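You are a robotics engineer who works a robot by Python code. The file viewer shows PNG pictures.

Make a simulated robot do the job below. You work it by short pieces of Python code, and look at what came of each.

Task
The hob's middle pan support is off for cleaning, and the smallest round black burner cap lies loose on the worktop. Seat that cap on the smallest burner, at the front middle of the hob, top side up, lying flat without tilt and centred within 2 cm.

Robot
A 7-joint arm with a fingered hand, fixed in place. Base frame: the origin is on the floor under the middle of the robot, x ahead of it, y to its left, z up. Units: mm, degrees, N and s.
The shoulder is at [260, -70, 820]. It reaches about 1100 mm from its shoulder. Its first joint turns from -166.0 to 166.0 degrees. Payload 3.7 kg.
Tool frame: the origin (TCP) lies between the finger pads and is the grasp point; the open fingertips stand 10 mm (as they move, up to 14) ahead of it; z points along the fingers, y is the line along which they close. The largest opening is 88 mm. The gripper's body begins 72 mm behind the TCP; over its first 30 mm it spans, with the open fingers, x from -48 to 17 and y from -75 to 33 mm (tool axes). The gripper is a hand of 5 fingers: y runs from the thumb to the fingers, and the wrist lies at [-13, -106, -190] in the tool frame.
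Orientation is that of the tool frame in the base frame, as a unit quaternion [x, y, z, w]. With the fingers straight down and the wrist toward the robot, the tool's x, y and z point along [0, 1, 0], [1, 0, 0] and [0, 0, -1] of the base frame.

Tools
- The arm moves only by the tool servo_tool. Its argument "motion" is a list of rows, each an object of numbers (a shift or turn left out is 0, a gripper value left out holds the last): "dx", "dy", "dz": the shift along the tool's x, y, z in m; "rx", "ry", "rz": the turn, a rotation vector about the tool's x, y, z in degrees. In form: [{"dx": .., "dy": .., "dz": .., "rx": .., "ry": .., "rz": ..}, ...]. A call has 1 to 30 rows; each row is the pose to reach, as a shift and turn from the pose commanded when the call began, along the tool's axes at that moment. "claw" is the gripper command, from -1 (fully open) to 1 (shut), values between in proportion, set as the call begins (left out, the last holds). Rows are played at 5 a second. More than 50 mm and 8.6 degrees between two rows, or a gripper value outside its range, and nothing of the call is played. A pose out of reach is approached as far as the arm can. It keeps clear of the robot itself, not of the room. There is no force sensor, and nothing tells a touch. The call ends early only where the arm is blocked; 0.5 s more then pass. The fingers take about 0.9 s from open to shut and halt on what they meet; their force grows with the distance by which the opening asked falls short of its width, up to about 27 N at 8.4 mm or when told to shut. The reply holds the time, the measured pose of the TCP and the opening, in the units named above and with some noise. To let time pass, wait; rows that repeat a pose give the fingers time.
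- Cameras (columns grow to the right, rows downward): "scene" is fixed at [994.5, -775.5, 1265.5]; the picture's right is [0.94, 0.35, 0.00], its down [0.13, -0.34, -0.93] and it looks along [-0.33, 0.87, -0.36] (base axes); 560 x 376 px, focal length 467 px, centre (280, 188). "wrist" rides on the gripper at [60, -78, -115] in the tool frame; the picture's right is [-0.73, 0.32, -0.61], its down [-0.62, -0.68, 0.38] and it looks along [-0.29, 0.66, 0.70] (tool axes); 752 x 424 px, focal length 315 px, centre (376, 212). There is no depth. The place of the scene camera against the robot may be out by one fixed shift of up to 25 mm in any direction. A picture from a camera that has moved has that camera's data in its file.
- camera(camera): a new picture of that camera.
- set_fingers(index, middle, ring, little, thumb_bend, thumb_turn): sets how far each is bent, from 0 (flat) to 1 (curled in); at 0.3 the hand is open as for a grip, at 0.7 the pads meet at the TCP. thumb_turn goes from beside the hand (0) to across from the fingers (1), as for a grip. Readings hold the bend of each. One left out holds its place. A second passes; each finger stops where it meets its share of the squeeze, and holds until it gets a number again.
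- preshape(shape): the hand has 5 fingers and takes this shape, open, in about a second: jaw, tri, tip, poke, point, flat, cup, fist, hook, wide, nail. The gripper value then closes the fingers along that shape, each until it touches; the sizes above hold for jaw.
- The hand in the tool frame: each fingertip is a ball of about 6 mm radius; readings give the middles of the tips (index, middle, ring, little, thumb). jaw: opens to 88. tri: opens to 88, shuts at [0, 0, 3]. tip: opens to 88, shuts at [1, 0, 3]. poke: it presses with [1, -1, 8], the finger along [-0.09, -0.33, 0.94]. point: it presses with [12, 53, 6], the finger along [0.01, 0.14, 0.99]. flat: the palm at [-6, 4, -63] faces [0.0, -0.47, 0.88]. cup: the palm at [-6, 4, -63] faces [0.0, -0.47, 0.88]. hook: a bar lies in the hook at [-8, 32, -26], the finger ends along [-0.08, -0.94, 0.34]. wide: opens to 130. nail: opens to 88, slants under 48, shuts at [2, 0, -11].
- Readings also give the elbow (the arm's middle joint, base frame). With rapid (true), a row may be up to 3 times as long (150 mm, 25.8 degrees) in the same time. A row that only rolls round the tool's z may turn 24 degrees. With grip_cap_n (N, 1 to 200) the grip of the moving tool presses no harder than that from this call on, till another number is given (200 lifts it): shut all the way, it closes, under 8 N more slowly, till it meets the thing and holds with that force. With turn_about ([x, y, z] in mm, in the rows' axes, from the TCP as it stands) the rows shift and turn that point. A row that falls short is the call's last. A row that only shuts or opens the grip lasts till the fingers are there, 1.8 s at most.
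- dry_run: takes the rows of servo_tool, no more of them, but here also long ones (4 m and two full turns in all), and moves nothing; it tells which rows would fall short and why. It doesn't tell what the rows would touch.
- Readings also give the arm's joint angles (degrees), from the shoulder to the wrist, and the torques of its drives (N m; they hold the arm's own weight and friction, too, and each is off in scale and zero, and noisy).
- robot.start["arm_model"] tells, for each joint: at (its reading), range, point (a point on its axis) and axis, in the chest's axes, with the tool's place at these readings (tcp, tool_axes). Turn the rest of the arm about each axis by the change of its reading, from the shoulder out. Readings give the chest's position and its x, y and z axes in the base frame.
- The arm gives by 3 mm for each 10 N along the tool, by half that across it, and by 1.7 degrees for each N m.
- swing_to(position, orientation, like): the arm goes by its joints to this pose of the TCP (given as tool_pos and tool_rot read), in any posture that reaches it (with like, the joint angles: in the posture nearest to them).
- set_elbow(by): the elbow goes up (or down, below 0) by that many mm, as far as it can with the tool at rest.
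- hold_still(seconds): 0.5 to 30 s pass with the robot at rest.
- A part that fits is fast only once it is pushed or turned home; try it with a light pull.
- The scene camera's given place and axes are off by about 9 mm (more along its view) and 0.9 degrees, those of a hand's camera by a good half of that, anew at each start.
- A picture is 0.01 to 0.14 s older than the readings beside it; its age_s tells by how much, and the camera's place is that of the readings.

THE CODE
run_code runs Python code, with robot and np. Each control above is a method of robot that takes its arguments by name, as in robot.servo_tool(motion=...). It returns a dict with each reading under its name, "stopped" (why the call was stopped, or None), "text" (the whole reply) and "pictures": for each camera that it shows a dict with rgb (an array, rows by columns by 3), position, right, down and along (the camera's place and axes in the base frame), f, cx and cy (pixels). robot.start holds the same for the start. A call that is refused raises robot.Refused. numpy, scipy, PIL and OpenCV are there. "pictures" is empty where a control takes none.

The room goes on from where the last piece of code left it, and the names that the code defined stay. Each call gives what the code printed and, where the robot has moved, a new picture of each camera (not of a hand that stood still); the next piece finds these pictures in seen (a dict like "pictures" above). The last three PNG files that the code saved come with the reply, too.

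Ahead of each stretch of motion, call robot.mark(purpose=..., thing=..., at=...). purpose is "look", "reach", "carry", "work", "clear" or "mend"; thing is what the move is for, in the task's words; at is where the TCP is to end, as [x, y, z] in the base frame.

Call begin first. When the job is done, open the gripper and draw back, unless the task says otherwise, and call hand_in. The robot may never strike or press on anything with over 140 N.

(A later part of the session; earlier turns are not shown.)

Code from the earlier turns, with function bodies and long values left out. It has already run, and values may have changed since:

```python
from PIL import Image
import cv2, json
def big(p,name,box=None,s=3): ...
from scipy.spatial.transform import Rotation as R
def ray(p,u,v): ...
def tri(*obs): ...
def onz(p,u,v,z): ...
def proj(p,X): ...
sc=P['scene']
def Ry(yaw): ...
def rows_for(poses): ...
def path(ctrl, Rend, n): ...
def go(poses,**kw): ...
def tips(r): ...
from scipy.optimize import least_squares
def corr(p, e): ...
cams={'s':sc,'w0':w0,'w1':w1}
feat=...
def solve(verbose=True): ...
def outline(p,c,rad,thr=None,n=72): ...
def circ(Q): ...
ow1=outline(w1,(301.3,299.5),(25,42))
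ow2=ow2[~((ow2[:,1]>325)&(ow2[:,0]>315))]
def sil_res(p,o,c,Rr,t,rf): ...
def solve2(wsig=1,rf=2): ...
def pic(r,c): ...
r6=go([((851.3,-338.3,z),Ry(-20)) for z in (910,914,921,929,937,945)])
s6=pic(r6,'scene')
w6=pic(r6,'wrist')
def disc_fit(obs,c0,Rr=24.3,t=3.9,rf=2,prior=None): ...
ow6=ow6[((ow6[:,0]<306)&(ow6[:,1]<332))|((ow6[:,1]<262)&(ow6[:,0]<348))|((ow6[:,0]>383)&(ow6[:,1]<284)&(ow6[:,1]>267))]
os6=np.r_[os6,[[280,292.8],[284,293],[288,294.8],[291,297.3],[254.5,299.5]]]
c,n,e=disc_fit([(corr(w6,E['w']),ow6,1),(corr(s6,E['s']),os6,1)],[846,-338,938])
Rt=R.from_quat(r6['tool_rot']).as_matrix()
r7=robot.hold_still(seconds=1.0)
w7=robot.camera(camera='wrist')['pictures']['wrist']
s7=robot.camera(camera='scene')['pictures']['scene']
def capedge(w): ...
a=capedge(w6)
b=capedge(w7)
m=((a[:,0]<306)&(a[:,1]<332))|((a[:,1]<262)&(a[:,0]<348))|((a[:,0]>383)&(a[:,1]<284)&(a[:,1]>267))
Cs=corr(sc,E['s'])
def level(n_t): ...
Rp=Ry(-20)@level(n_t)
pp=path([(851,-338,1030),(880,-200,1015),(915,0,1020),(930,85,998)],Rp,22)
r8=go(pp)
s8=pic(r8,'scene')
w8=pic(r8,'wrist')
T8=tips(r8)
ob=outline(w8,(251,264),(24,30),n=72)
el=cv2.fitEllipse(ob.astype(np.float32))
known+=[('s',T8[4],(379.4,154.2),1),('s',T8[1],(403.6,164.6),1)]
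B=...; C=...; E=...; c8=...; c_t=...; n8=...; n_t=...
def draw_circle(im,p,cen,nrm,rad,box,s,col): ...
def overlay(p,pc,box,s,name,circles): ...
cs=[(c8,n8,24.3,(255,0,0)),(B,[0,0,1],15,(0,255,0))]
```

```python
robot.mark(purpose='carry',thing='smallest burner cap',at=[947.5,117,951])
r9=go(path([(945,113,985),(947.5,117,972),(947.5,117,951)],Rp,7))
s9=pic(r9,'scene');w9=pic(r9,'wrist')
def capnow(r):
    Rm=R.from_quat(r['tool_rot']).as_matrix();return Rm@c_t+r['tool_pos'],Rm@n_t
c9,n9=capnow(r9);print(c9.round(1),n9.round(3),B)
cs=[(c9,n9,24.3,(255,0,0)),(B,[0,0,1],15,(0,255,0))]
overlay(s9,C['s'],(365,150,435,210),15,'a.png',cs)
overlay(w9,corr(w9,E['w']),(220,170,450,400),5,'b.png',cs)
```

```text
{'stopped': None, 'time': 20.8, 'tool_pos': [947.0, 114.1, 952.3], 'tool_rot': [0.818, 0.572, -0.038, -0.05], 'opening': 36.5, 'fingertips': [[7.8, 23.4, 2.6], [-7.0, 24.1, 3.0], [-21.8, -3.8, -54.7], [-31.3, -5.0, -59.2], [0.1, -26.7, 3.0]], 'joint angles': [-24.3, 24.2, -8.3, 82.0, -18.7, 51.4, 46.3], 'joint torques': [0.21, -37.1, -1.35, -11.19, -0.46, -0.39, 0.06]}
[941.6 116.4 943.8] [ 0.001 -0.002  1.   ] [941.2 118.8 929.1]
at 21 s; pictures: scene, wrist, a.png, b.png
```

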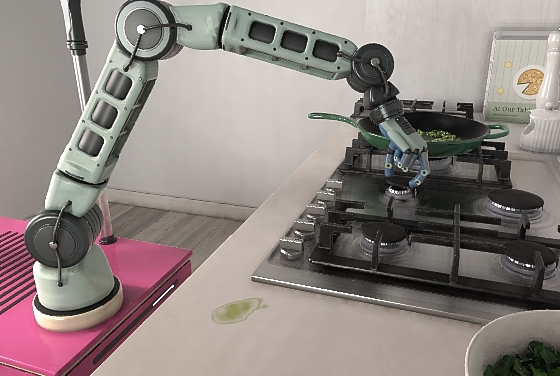

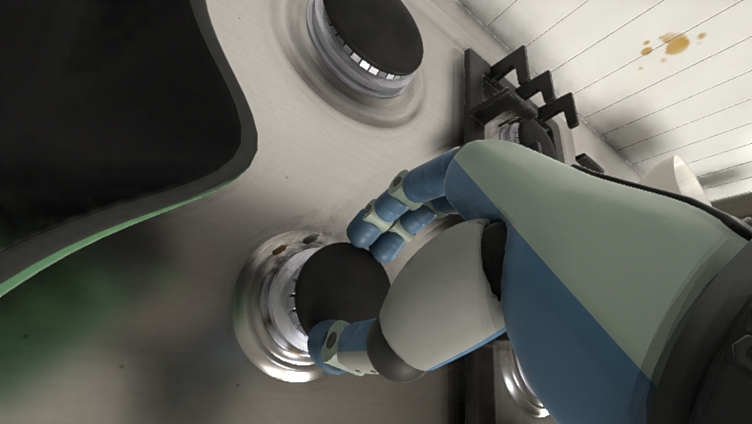

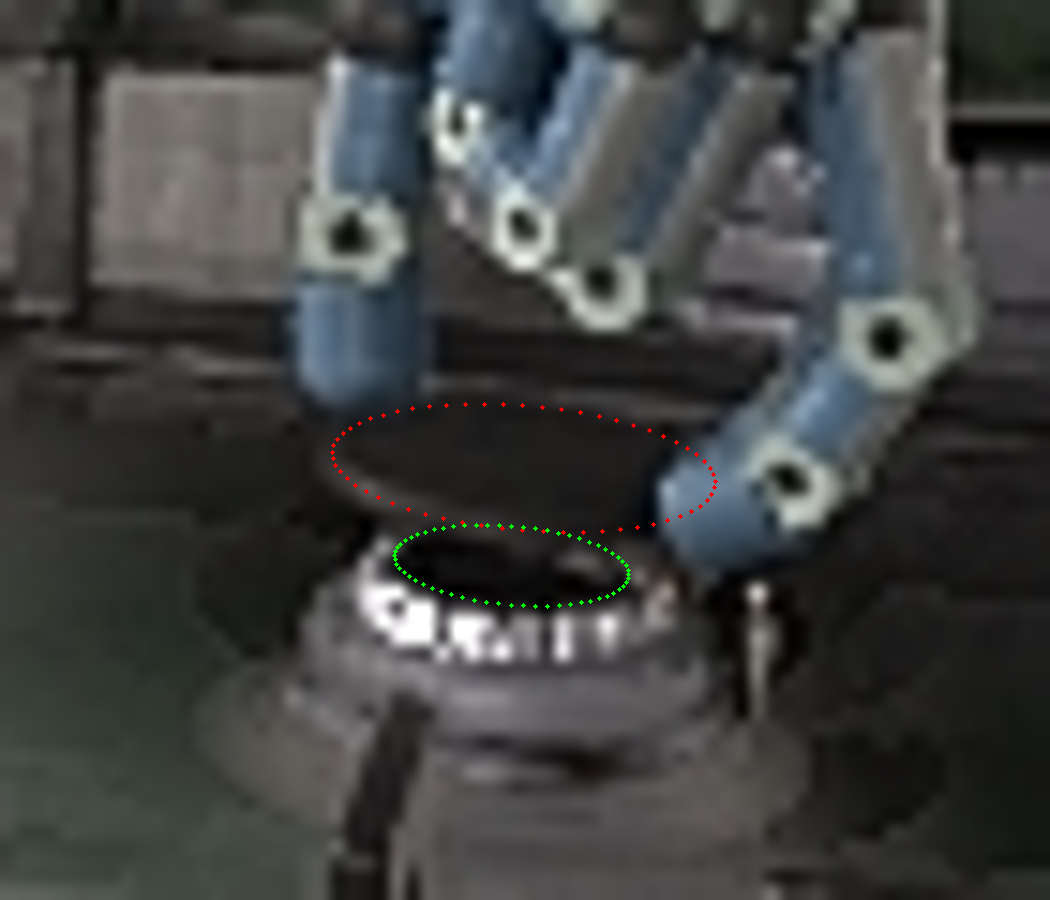

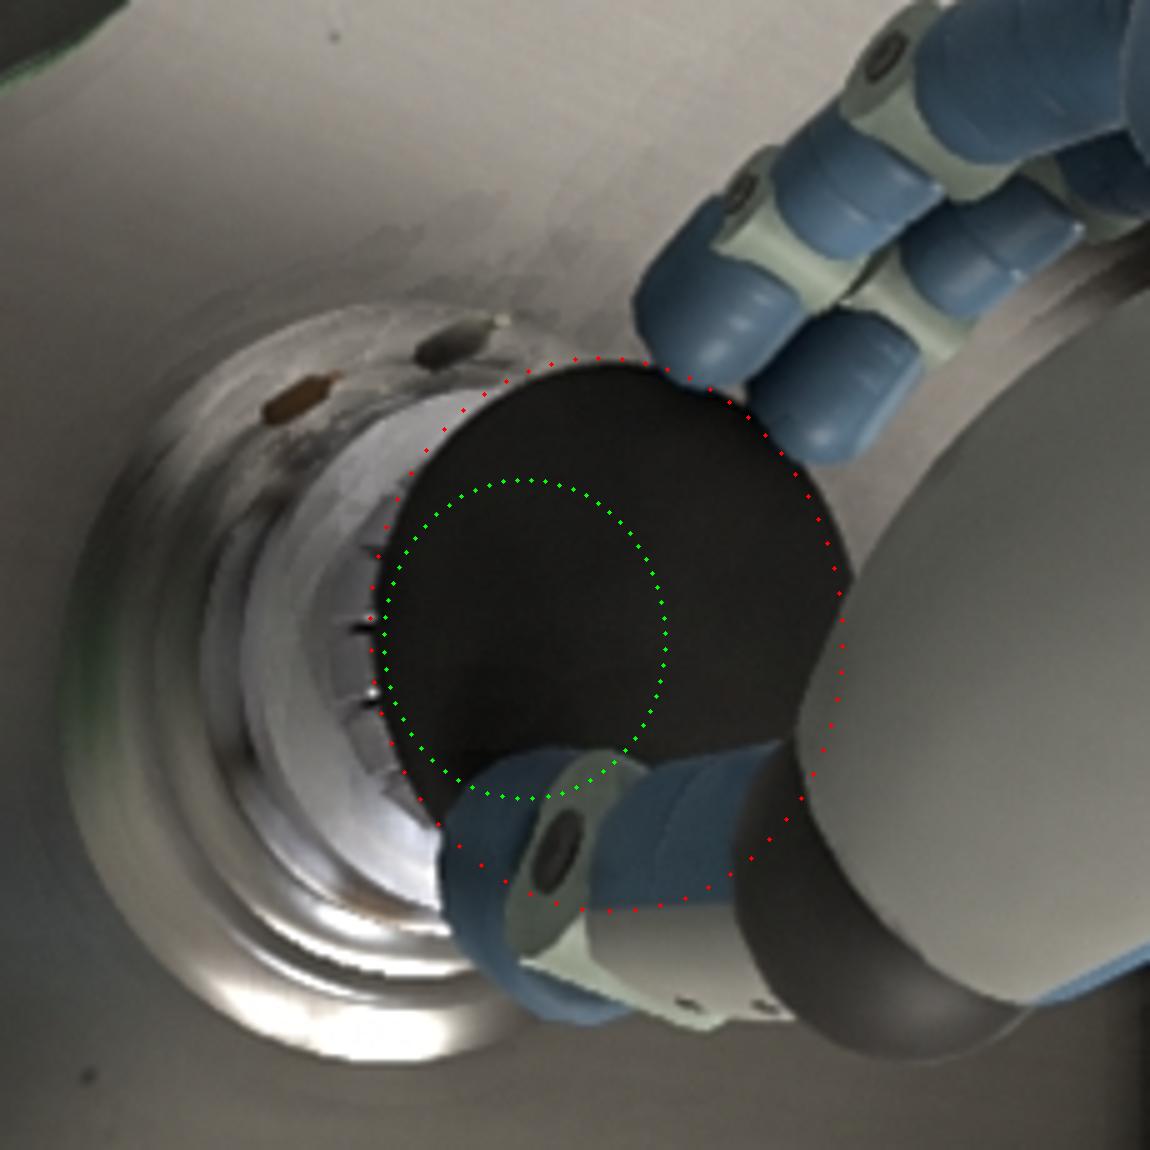

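```python
C9=corr(w9,E['w'])
P3={k:tri(*[(C[c_],*uv) for c_,uv in feat[k]])[0] for k in('ign','tc','burner')}
print('ign',proj(C9,P3['ign']).round(1),(320.4,234),'tc',proj(C9,P3['tc']).round(1),(288.3,245))
print(onz(C9,320.4,234,P3['ign'][2])-P3['ign'],onz(C9,288.3,245,P3['tc'][2])-P3['tc'])
robot.mark(purpose='carry',thing='smallest burner cap',at=[947.2,119,943])
r10=go([((947.4,118.3,948.5),Rp),((947.2,119,945.5),Rp),((947.2,119,943),Rp)])
s10=pic(r10,'scene');w10=pic(r10,'wrist')
c9,n9=capnow(r10);print(c9.round(1),n9.round(3),B)
cs=[(c9,n9,24.3,(255,0,0)),(B,[0,0,1],15,(0,255,0))]
overlay(s10,C['s'],(365,150,435,210),15,'a.png',[])
overlay(w10,corr(w10,E['w']),(220,170,450,400),5,'b.png',cs)
```

```text
ign [317.7 233.1] (320.4, 234) tc [284.3 244.6] (288.3, 245)
[-0.01982338 -1.54581091  0.        ] [ 0.36853723 -1.93343046  0.        ]
{'stopped': None, 'time': 21.9, 'tool_pos': [946.4, 118.2, 944.0], 'tool_rot': [0.818, 0.572, -0.038, -0.05], 'opening': 36.5, 'fingertips': [[7.8, 23.4, 2.6], [-7.0, 24.1, 3.0], [-21.8, -3.8, -54.7], [-31.3, -5.0, -59.2], [0.1, -26.7, 3.0]], 'joint angles': [-24.6, 24.6, -8.4, 82.5, -19.0, 50.6, 46.9], 'joint torques': [-0.32, -37.07, -1.39, -10.91, -0.46, -0.43, 0.05]}
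[941.  120.5 935.5] [ 0.001 -0.002  1.   ] [941.2 118.8 929.1]
at 22 s; pictures: scene, wrist, a.png, b.png
```

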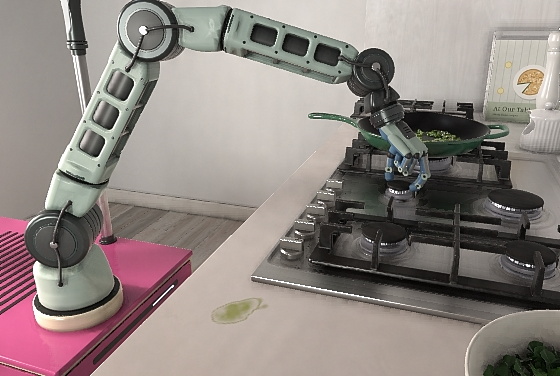

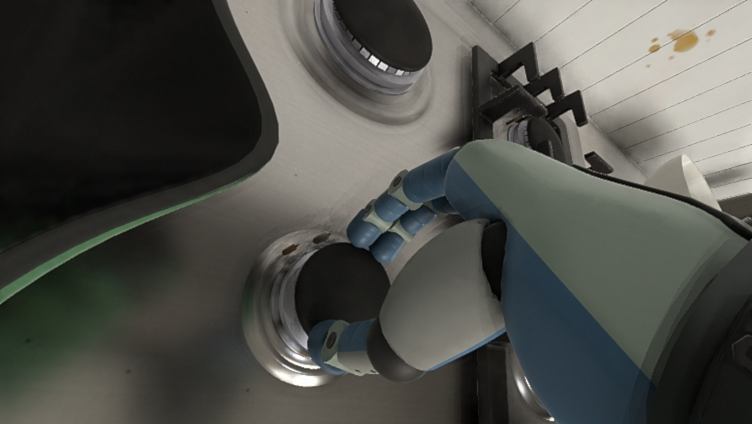

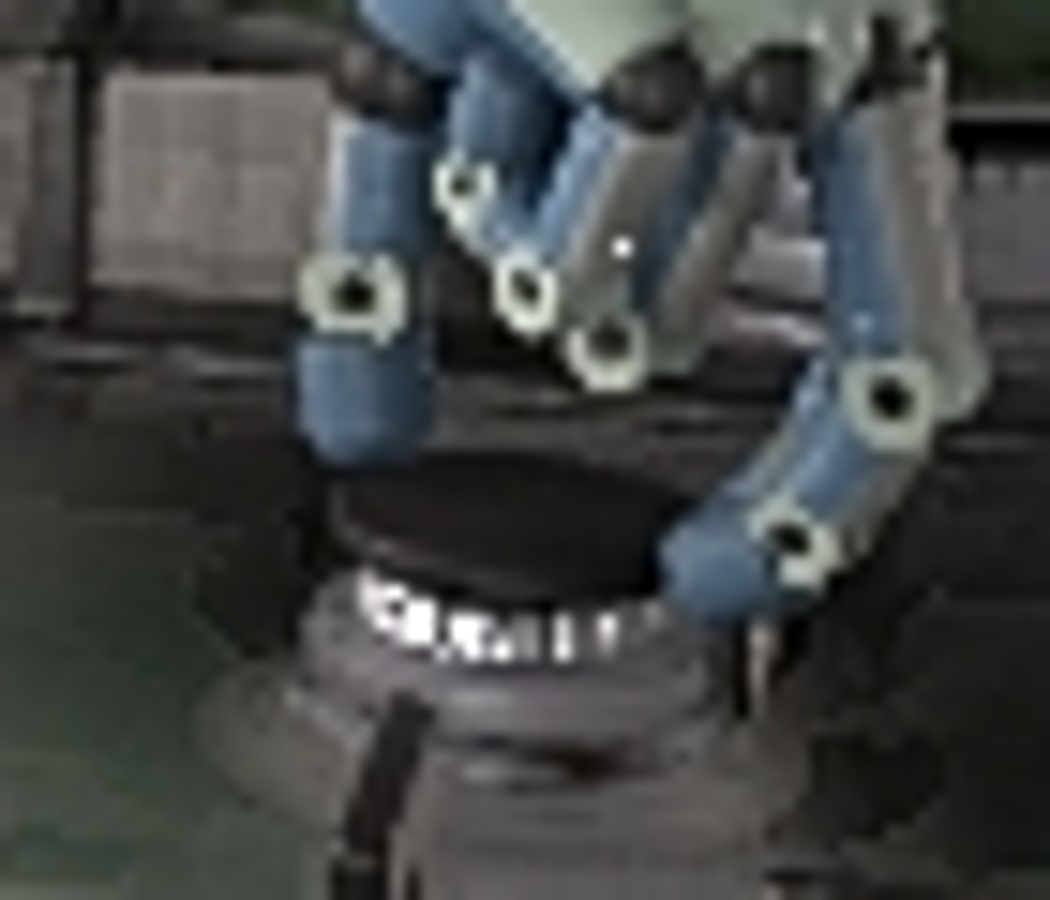

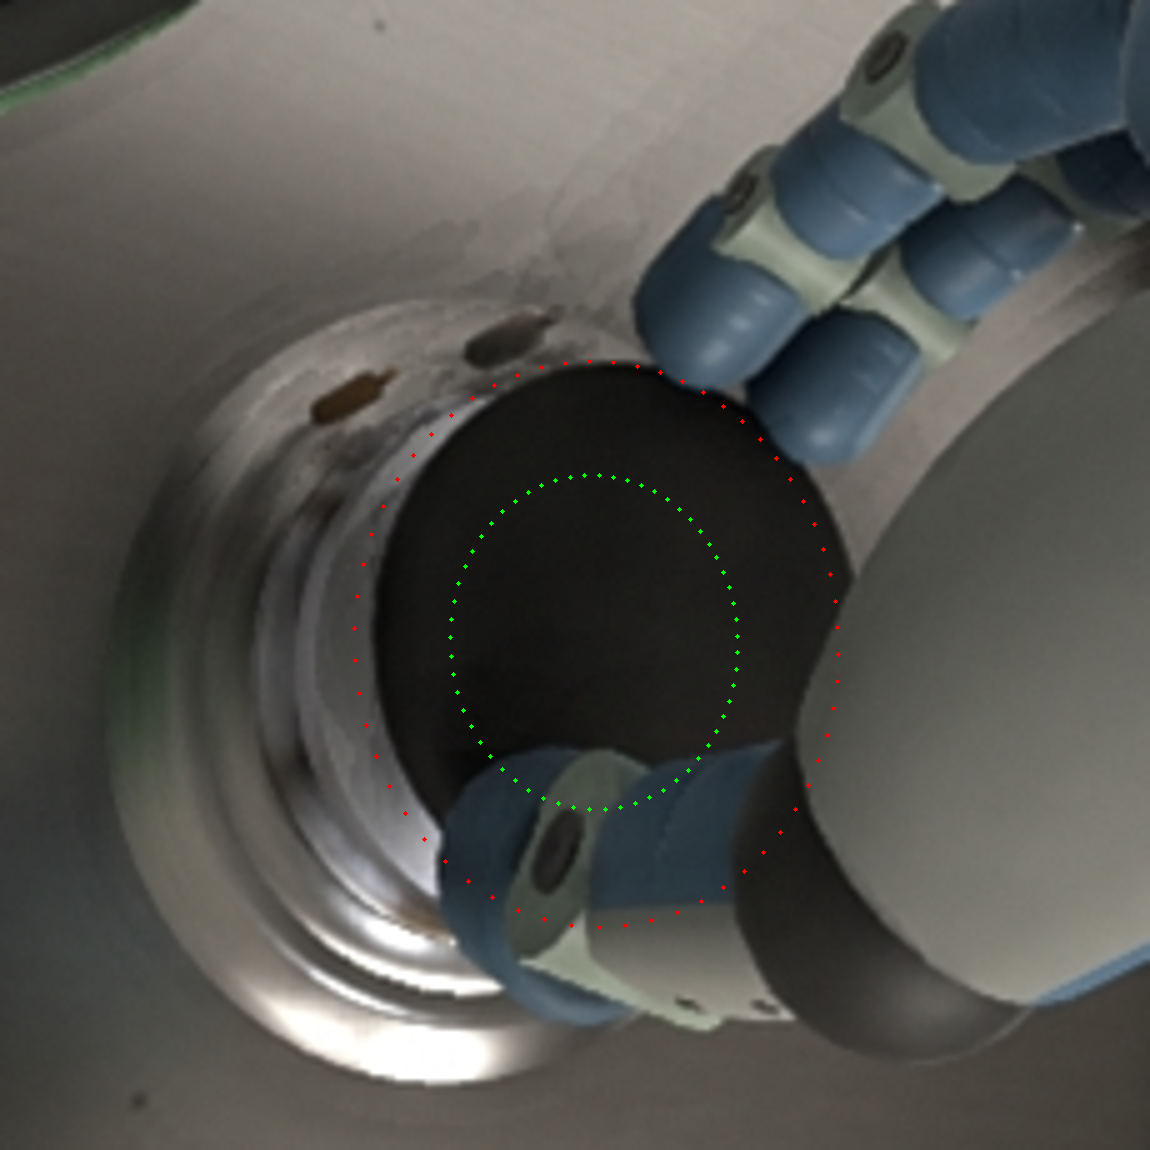

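```python
C10=corr(w10,E['w'])
print(C10['position'],corr(w9,E['w'])['position'])
d=(onz(C10,330.6,232.6,P3['ign'][2])-P3['ign']+onz(C10,299.2,244.5,P3['tc'][2])-P3['tc'])/2
print('pin offset',d.round(1))
o=outline(w10,(344,294),(44,56),n=120);o=o[((o[:,0]<306)&(o[:,1]<330))|((o[:,1]<262)&(o[:,0]<348))|((o[:,0]>383)&(o[:,1]<284)&(o[:,1]>267))]
s=least_squares(lambda v:sil_res(C10,o,v,24.4,3.8,2),[941,119,933],loss='soft_l1',f_scale=.3)
print('cap underside centre',s.x.round(1),'relative to burner',(s.x-d-P3['burner']).round(1))
for z in(932,933.5,935):
    s=least_squares(lambda v:sil_res(C10,o,np.r_[v,z],24.4,3.8,2),[941,119],loss='soft_l1',f_scale=.3);print(z,(np.r_[s.x,z]-d-P3['burner']).round(1))
```

```text
[ 914.36415735  187.15510448 1062.54857423] [ 913.37963228  184.6643093  1072.74724989]
pin offset [-0.7 -0.9  0. ]
cap underside centre [941.8 118.  933. ] relative to burner [1.4 0.2 3.9]
932 [ 1.7 -0.2  2.9]
933.5 [1.2 0.4 4.4]
935 [0.7 0.9 5.9]
at 22 s; pictures: none, as the robot has not moved
```

```python
robot.mark(purpose='carry',thing='smallest burner cap',at=[946,118.7,938])
r11=go([((946.3,118.8,941.2),Rp),((946,118.7,939.5),Rp),((946,118.7,938),Rp)])
s11=pic(r11,'scene');w11=pic(r11,'wrist')
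print(capnow(r11))
overlay(s11,C['s'],(365,150,435,210),15,'a.png',[])
overlay(w11,corr(w11,E['w']),(220,170,450,400),5,'b.png',[])
```

```text
{'stopped': None, 'time': 22.7, 'tool_pos': [945.5, 117.5, 940.2], 'tool_rot': [0.818, 0.572, -0.038, -0.05], 'opening': 36.4, 'fingertips': [[7.8, 23.4, 2.6], [-7.0, 24.1, 3.0], [-21.8, -3.8, -54.7], [-31.3, -5.0, -59.2], [0.1, -26.7, 3.0]], 'joint angles': [-24.7, 24.5, -8.5, 83.3, -19.2, 49.9, 47.2], 'joint torques': [-0.16, -33.69, -0.94, -9.09, -0.28, -0.02, 0.02]}
(array([940.11909984, 119.79986017, 931.66797467]), array([ 8.29777355e-04, -1.72709592e-03,  9.99998164e-01]))
at 23 s; pictures: scene, wrist, a.png, b.png
```

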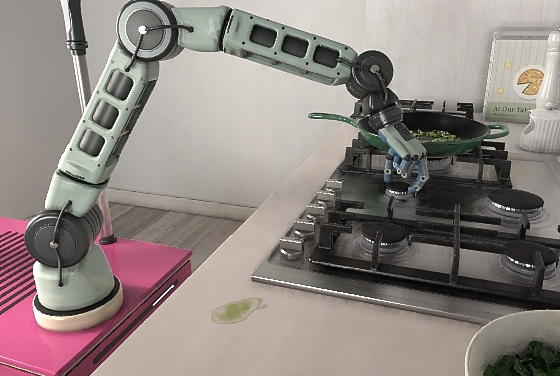

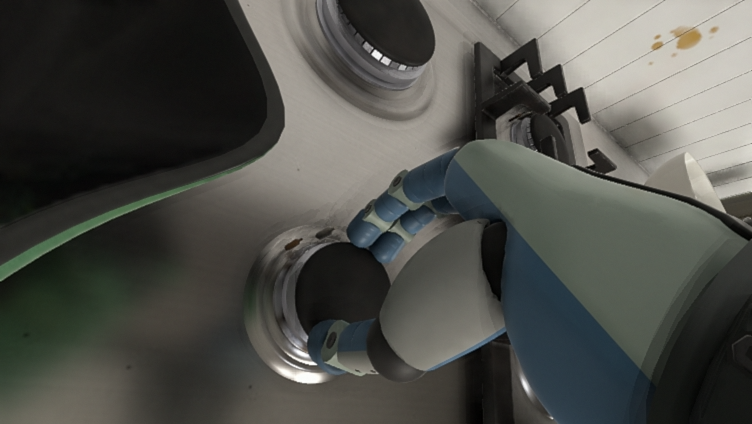

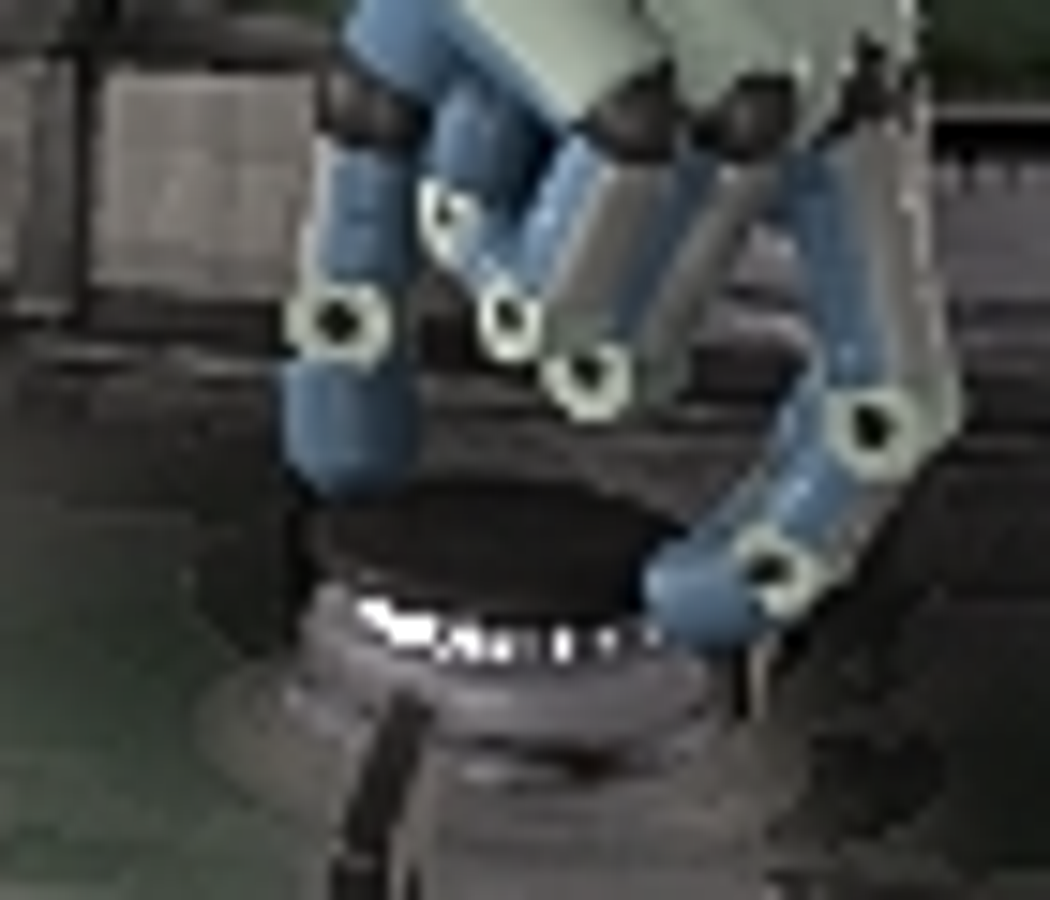

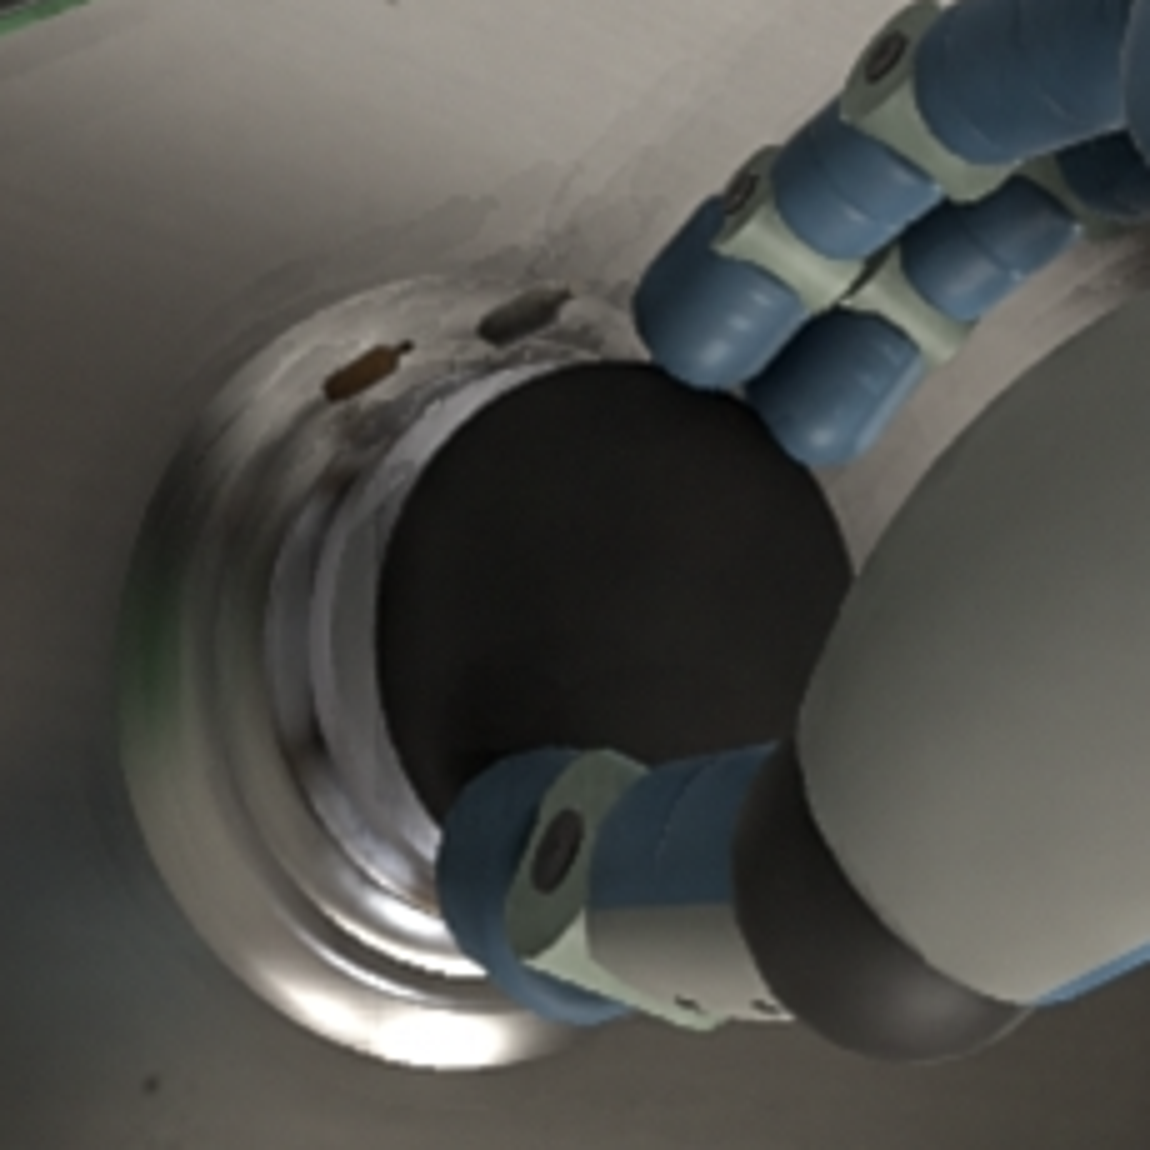

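```python
robot.mark(purpose='clear',thing='smallest burner cap',at=[940,112,985])
r12=go([((946.3,118.7,939.7),Rp)])
r13=go([((946.3,118.7,940),Rp),((946.3,118.7,940.7),Rp),((946.3,118.7,942),Rp),((946.3,118.7,947),Rp),((946,118,959),Rp),((944,116,974),Rp),((940,112,985),Rp)],claw=-0.6)
s13=pic(r13,'scene');w13=pic(r13,'wrist')
overlay(s13,C['s'],(365,150,435,210),15,'a.png',[])
overlay(w13,corr(w13,E['w']),(200,170,430,400),5,'b.png',[])
```

```text
{'stopped': None, 'time': 22.9, 'tool_pos': [945.7, 117.4, 940.3], 'tool_rot': [0.818, 0.572, -0.038, -0.05], 'opening': 36.4, 'fingertips': [[7.8, 23.4, 2.6], [-7.0, 24.1, 3.0], [-21.8, -3.8, -54.7], [-31.3, -5.0, -59.2], [0.1, -26.7, 3.0]], 'joint angles': [-24.6, 24.5, -8.5, 83.2, -19.1, 50.0, 47.2], 'joint torques': [0.6, -34.42, -1.41, -10.44, -0.31, -0.17, -0.02]}
{'stopped': None, 'time': 25.6, 'tool_pos': [938.7, 109.1, 984.6], 'tool_rot': [0.818, 0.572, -0.038, -0.05], 'opening': 70.3, 'fingertips': [[7.6, 40.6, 3.2], [-7.3, 41.8, 4.1], [-20.8, -6.4, -45.9], [-30.1, -7.1, -52.1], [0.1, -41.3, 2.5]], 'joint angles': [-24.0, 22.4, -8.0, 80.0, -18.1, 54.9, 44.6], 'joint torques': [0.43, -34.46, -0.93, -11.15, -0.32, -0.27, 0.0]}
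at 26 s; pictures: scene, wrist, a.png, b.png
```

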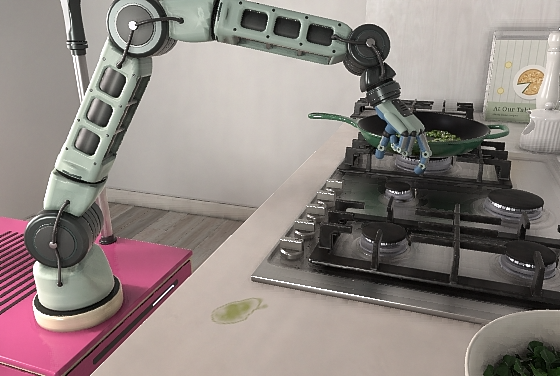

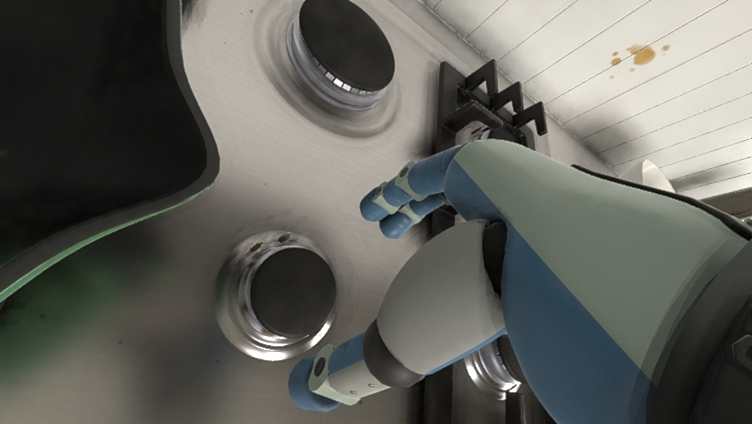

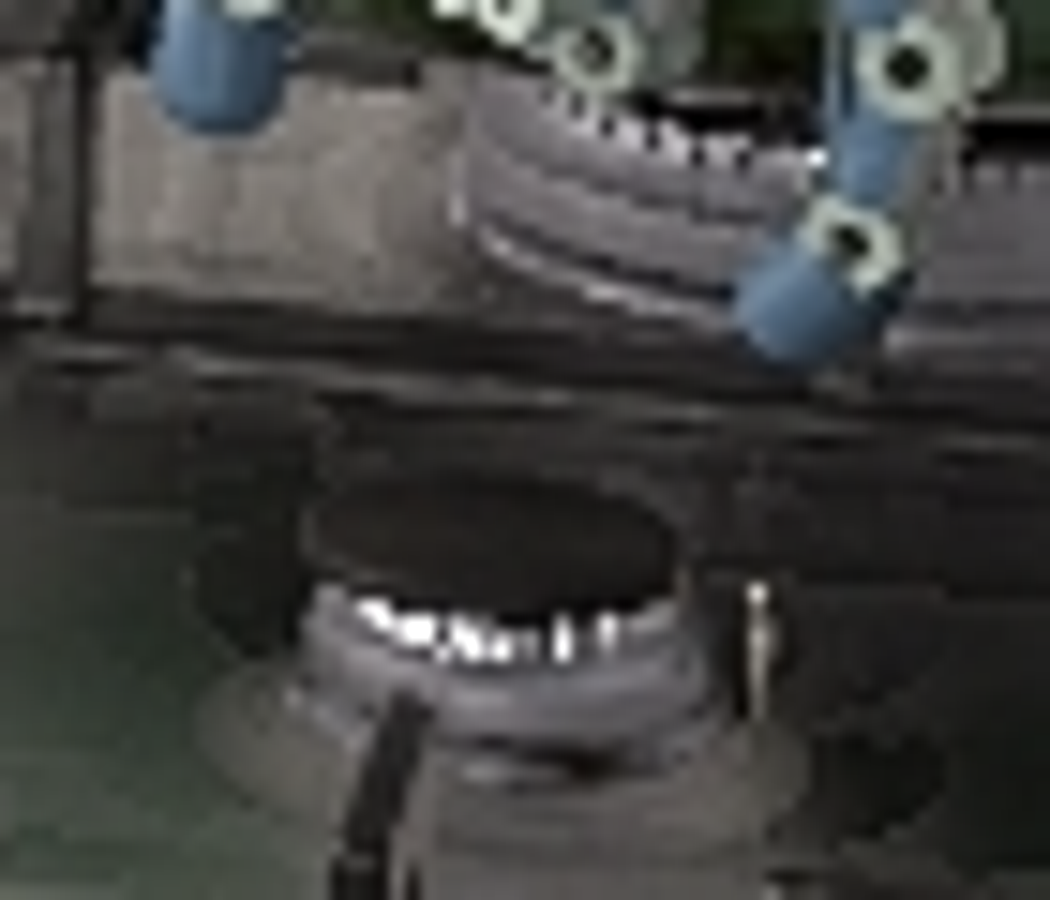

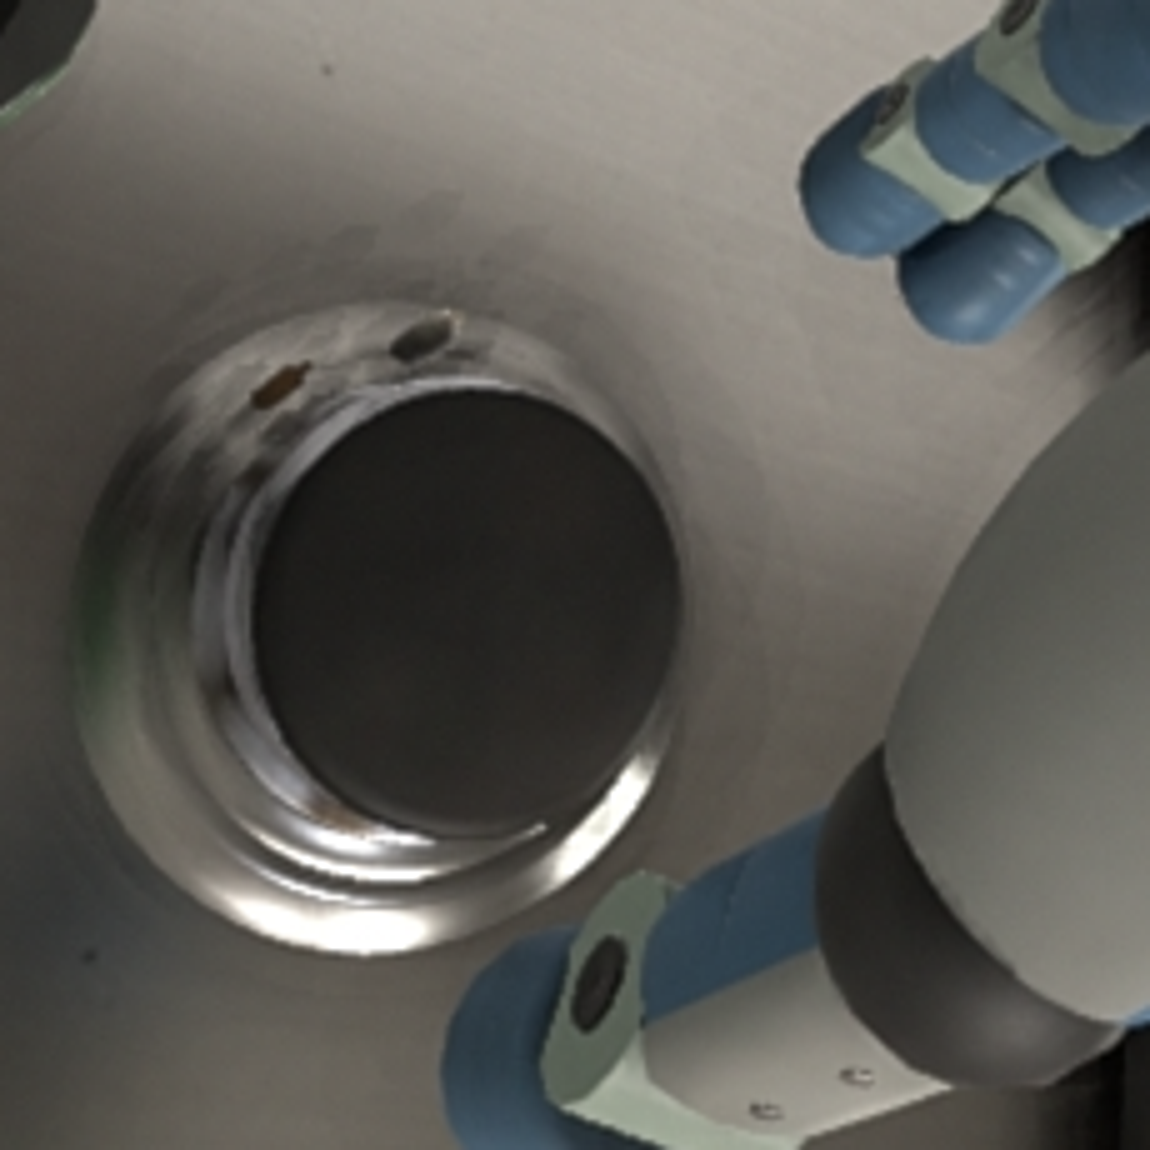

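```python
C13=corr(w13,E['w'])
d=(onz(C13,290.6,233.2,P3['ign'][2])-P3['ign']+onz(C13,261.8,243,P3['tc'][2])-P3['tc'])/2
print('pin offset',d.round(1));C13['position']=C13['position']-d
o=outline(w13,(293.5,292.5),(40,46.5),n=90)
o=o[~((o[:,1]>326)&(o[:,0]>285))]
c,n,e=disc_fit([(C13,o,1)],[941,119,932],Rr=24.4,t=3.8)
print(c.round(1),n.round(3),np.degrees(np.arccos(n[2])).round(1),e,'off',(c-P3['burner']).round(1))
s=least_squares(lambda v:sil_res(C13,o,v,24.4,3.8,2),[941,119,930],loss='soft_l1',f_scale=.3);print('flat fit',(s.x-P3['burner']).round(1),np.std(s.fun))
cs=[(s.x+[0,0,0],[0,0,1],24.4,(255,0,0)),(s.x+[0,0,3.8],[0,0,1],23,(0,255,0))]
acc=np.mean([np.asarray(robot.camera(camera='scene')['pictures']['scene']['rgb']).astype(float) for _ in range(6)],0)
sb=dict(s13);sb['rgb']=255*(acc/255)**0.55
overlay(sb,C['s'],(375,170,425,205),22,'a.png',cs)
overlay(sb,C['s'],(350,165,560,280),7,'b.png',[])
```

```text
pin offset [-1.6 -0.5  0. ]
[939.2 119.5 931.3] [-0.041  0.009  0.999] 2.4 0.3940886523652172 off [-2.   0.7  2.2]
flat fit [-2.2  1.   1.5] 0.4115325171096926
at 26 s; pictures: a.png, b.png
```

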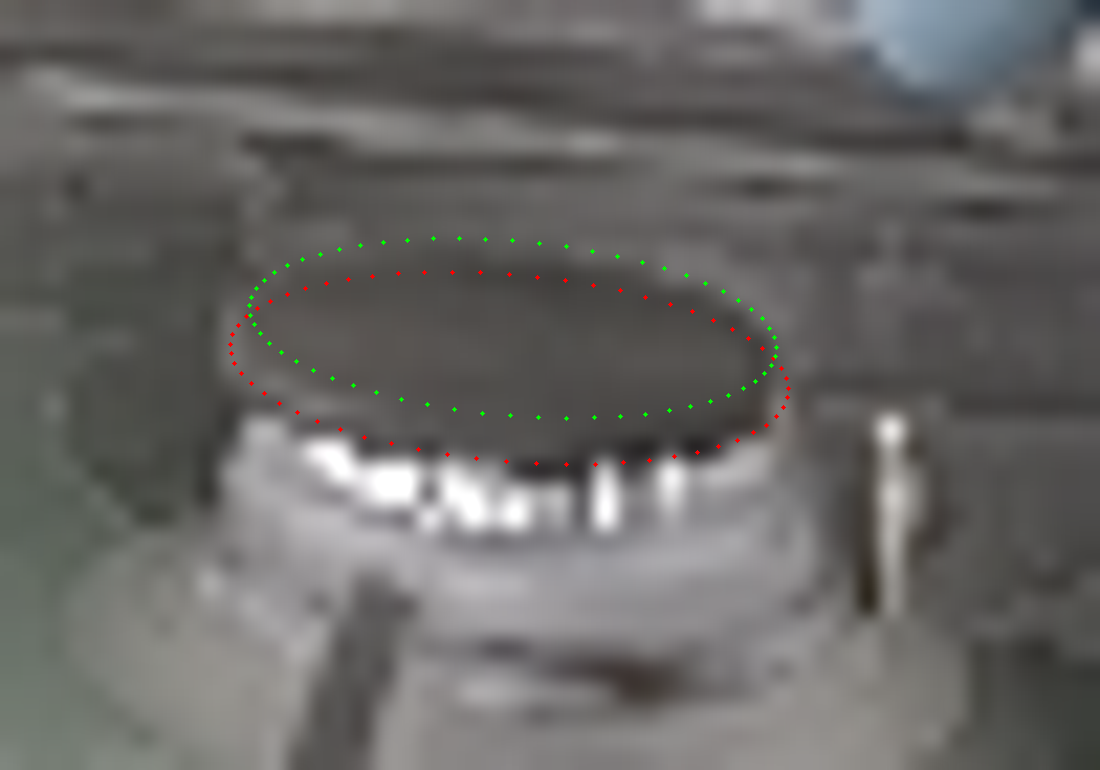

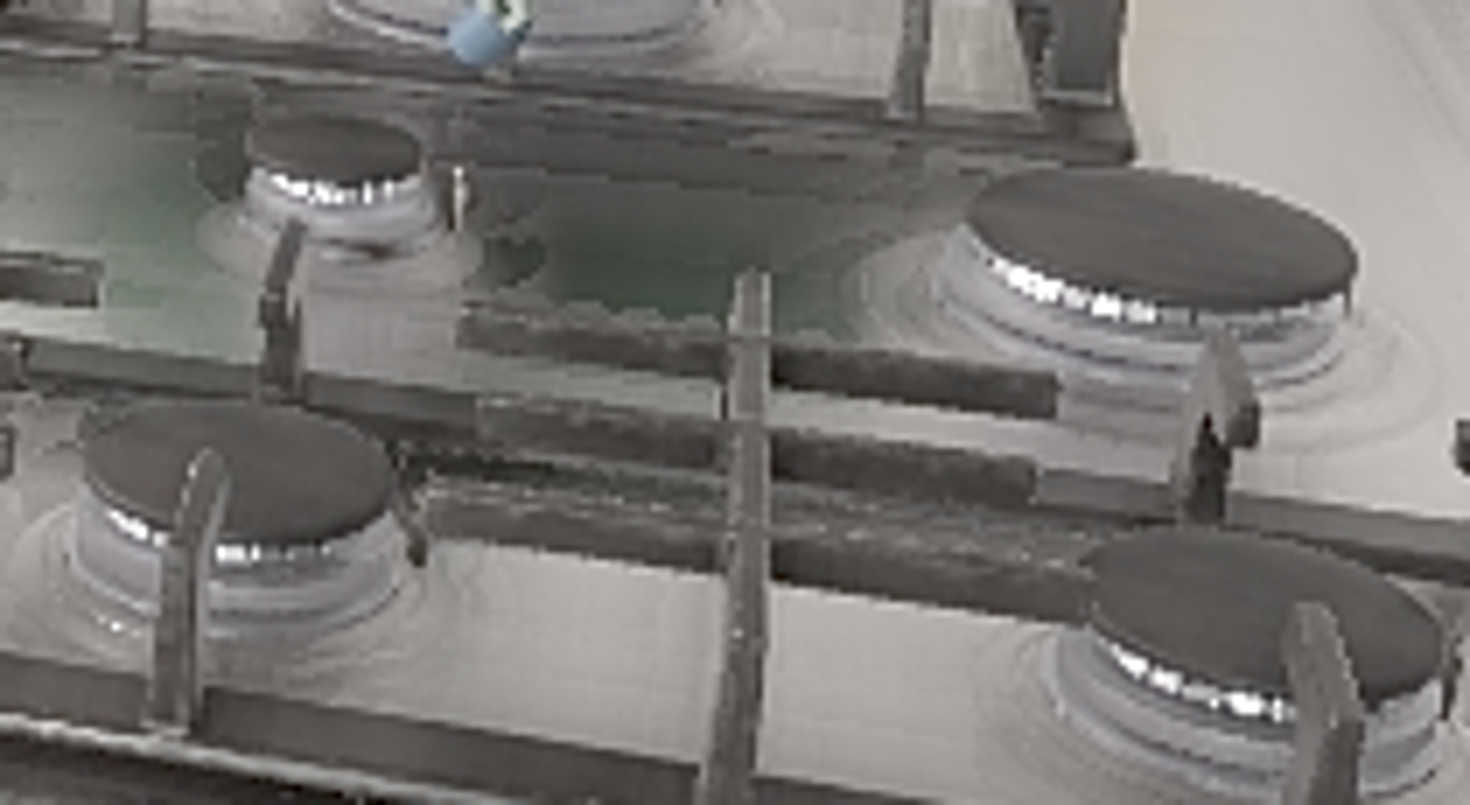

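```python
for nm,oo,c0 in(('w1',ow1,[850,-339,903]),('w2',ow2,[850,-339,903])):
    c,n,e=disc_fit([(C[nm],oo,1)],c0,Rr=24.4,t=3.8);print(nm,c.round(1),n.round(3),e.round(2))
accw=np.mean([np.asarray(robot.camera(camera='wrist')['pictures']['wrist']['rgb']).astype(float) for _ in range(8)],0)
wb=dict(w13);wb['rgb']=255*(accw/255)**0.6
g=cv2.cvtColor(accw.astype(np.float32),cv2.COLOR_RGB2GRAY)
from scipy.ndimage import map_coordinates
# first rise above the cap's own dark level, along each ray
pts_=[]
Q=np.array([proj(C13,s.x+[24.4*np.cos(a),24.4*np.sin(a),1.5]) for a in np.linspace(0,2*np.pi,120,endpoint=False)])
cen=Q.mean(0)
for q in Q:
    u=(q-cen)/np.linalg.norm(q-cen);t=np.arange(-2.5,2.5,.05)
    I=map_coordinates(g,[q[1]+t*u[1]-.5,q[0]+t*u[0]-.5],order=3);dI=np.gradient(I,t)
    k=np.argmax(dI>max(6,0.5*dI.max()))
    while k+1<len(t) and dI[k+1]>dI[k]:k+=1
    if dI[k]>8 and 0<k<len(t)-1:pts_.append(q+t[k]*u)
o13=np.array(pts_);print(len(o13))
c,n,e=disc_fit([(C13,o13,1)],[941,119,932],Rr=24.4,t=3.8);print('now',c.round(1),n.round(3),e.round(2))
im=np.array(Image.fromarray(wb['rgb'].astype(np.uint8)).crop((235,235,350,350)).resize((1150,1150),Image.BICUBIC))
for q in o13:cv2.circle(im,tuple(int(k) for k in (q-235)*10),2,(255,0,0),-1)
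Image.fromarray(im).save('a.png')
def crop(p,box,s,gam=.6):
    return np.array(Image.fromarray((255*(np.asarray(p['rgb'])/255.)**gam).astype(np.uint8)).crop(box).resize(((box[2]-box[0])*s,(box[3]-box[1])*s),Image.NEAREST))
sa=dict(s13);sa['rgb']=acc
Image.fromarray(np.vstack([crop(p,(380,178,420,202),18) for p in(sc,s11,sa)])).save('b.png')
```

```text
w1 [ 849.7 -339.   905.5] [ 0.001 -0.014  1.   ] 0.08
w2 [ 850.2 -339.1  902.7] [-0.008 -0.002  1.   ] 0.15
112
now [938.8 119.8 932.9] [-0.017 -0.017  1.   ] 0.29
at 26 s; pictures: a.png, b.png
```

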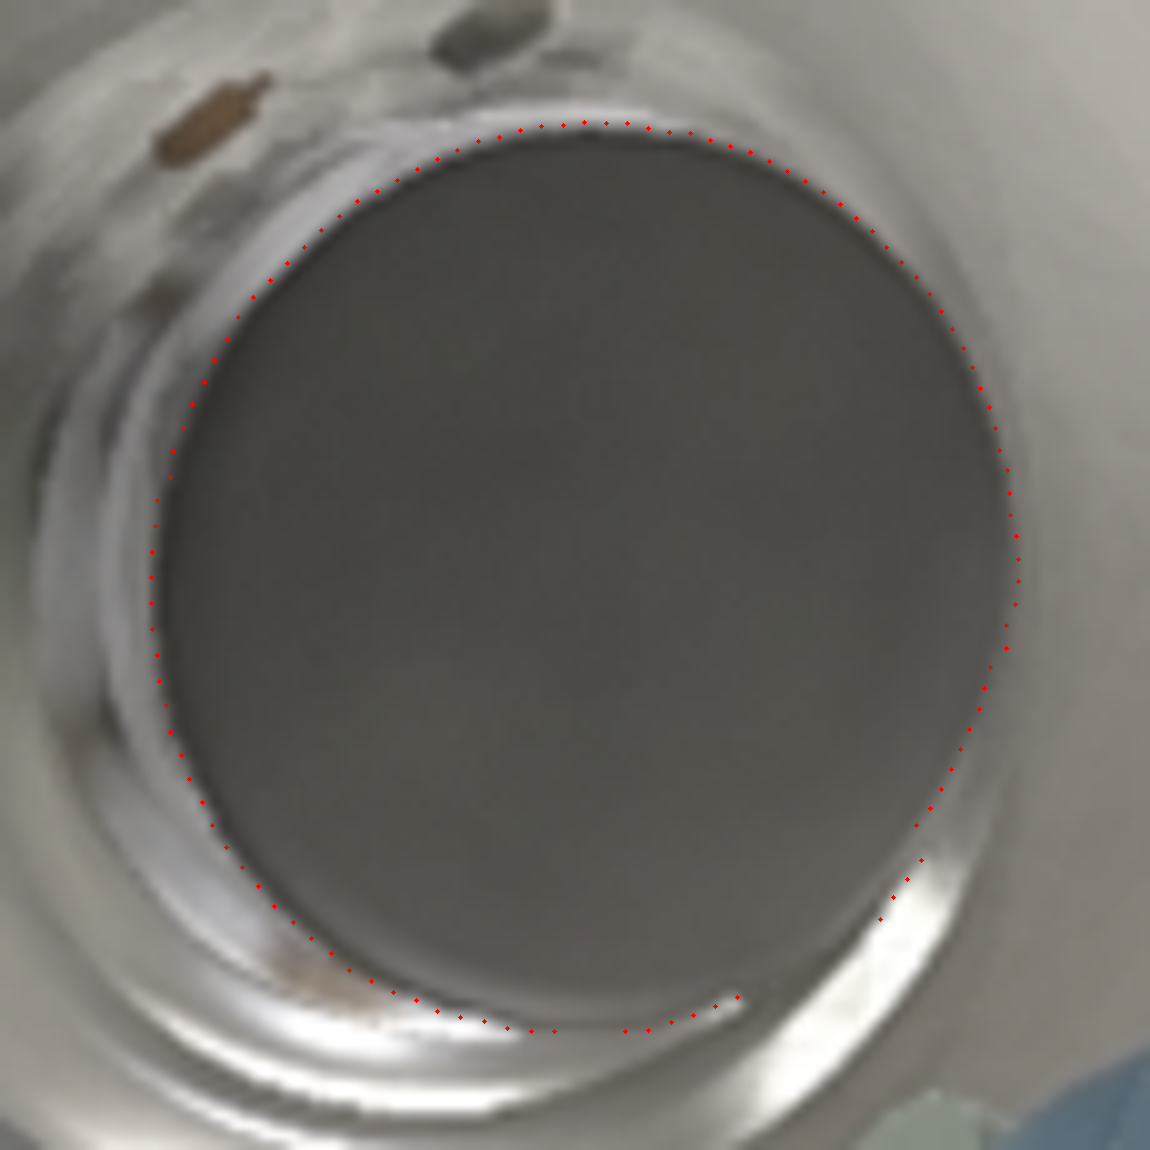

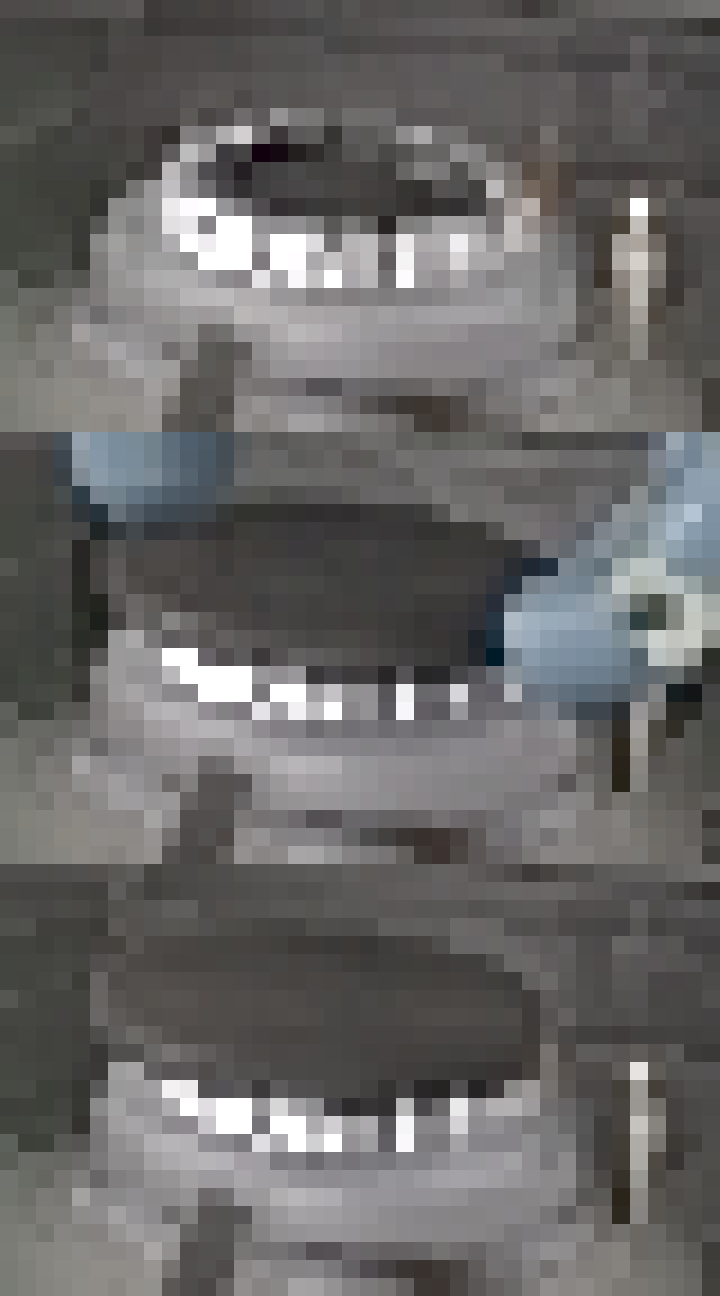

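```python
robot.mark(purpose='clear',thing='smallest burner cap',at=[760,30,1060])
r14=go(path([(925,100,1040),(760,30,1060)],Ry(-20),9),claw=-1)
s14=pic(r14,'scene');w14=pic(r14,'wrist');C14=corr(w14,E['w'])
uv=proj(C14,[939,119.8,932]);print(uv)
accw=np.mean([np.asarray(robot.camera(camera='wrist')['pictures']['wrist']['rgb']).astype(float) for _ in range(6)],0)
wb=dict(w14);wb['rgb']=255*(accw/255)**0.7
box=(int(uv[0])-50,max(0,int(uv[1])-50),int(uv[0])+50,max(0,int(uv[1])-50)+100)
overlay(wb,C14,box,11,'a.png',[])
big(s14,'b.png',None,3)
```

```text
{'stopped': None, 'time': 28.0, 'tool_pos': [759.8, 27.6, 1060.5], 'tool_rot': [0.82, 0.573, -0.001, 0.0], 'opening': 81.3, 'fingertips': [[7.9, 48.9, 2.2], [-6.9, 49.8, 2.5], [-20.8, -6.4, -45.9], [-30.1, -7.1, -52.1], [-0.1, -50.1, 1.3]], 'joint angles': [-26.4, -5.3, -8.4, 106.1, -28.9, 52.2, 50.4], 'joint torques': [-0.08, -14.13, 0.18, -11.49, -0.35, -0.25, 0.04]}
[206.23183601  93.25139837]
at 31 s; pictures: scene, wrist, a.png, b.png
```

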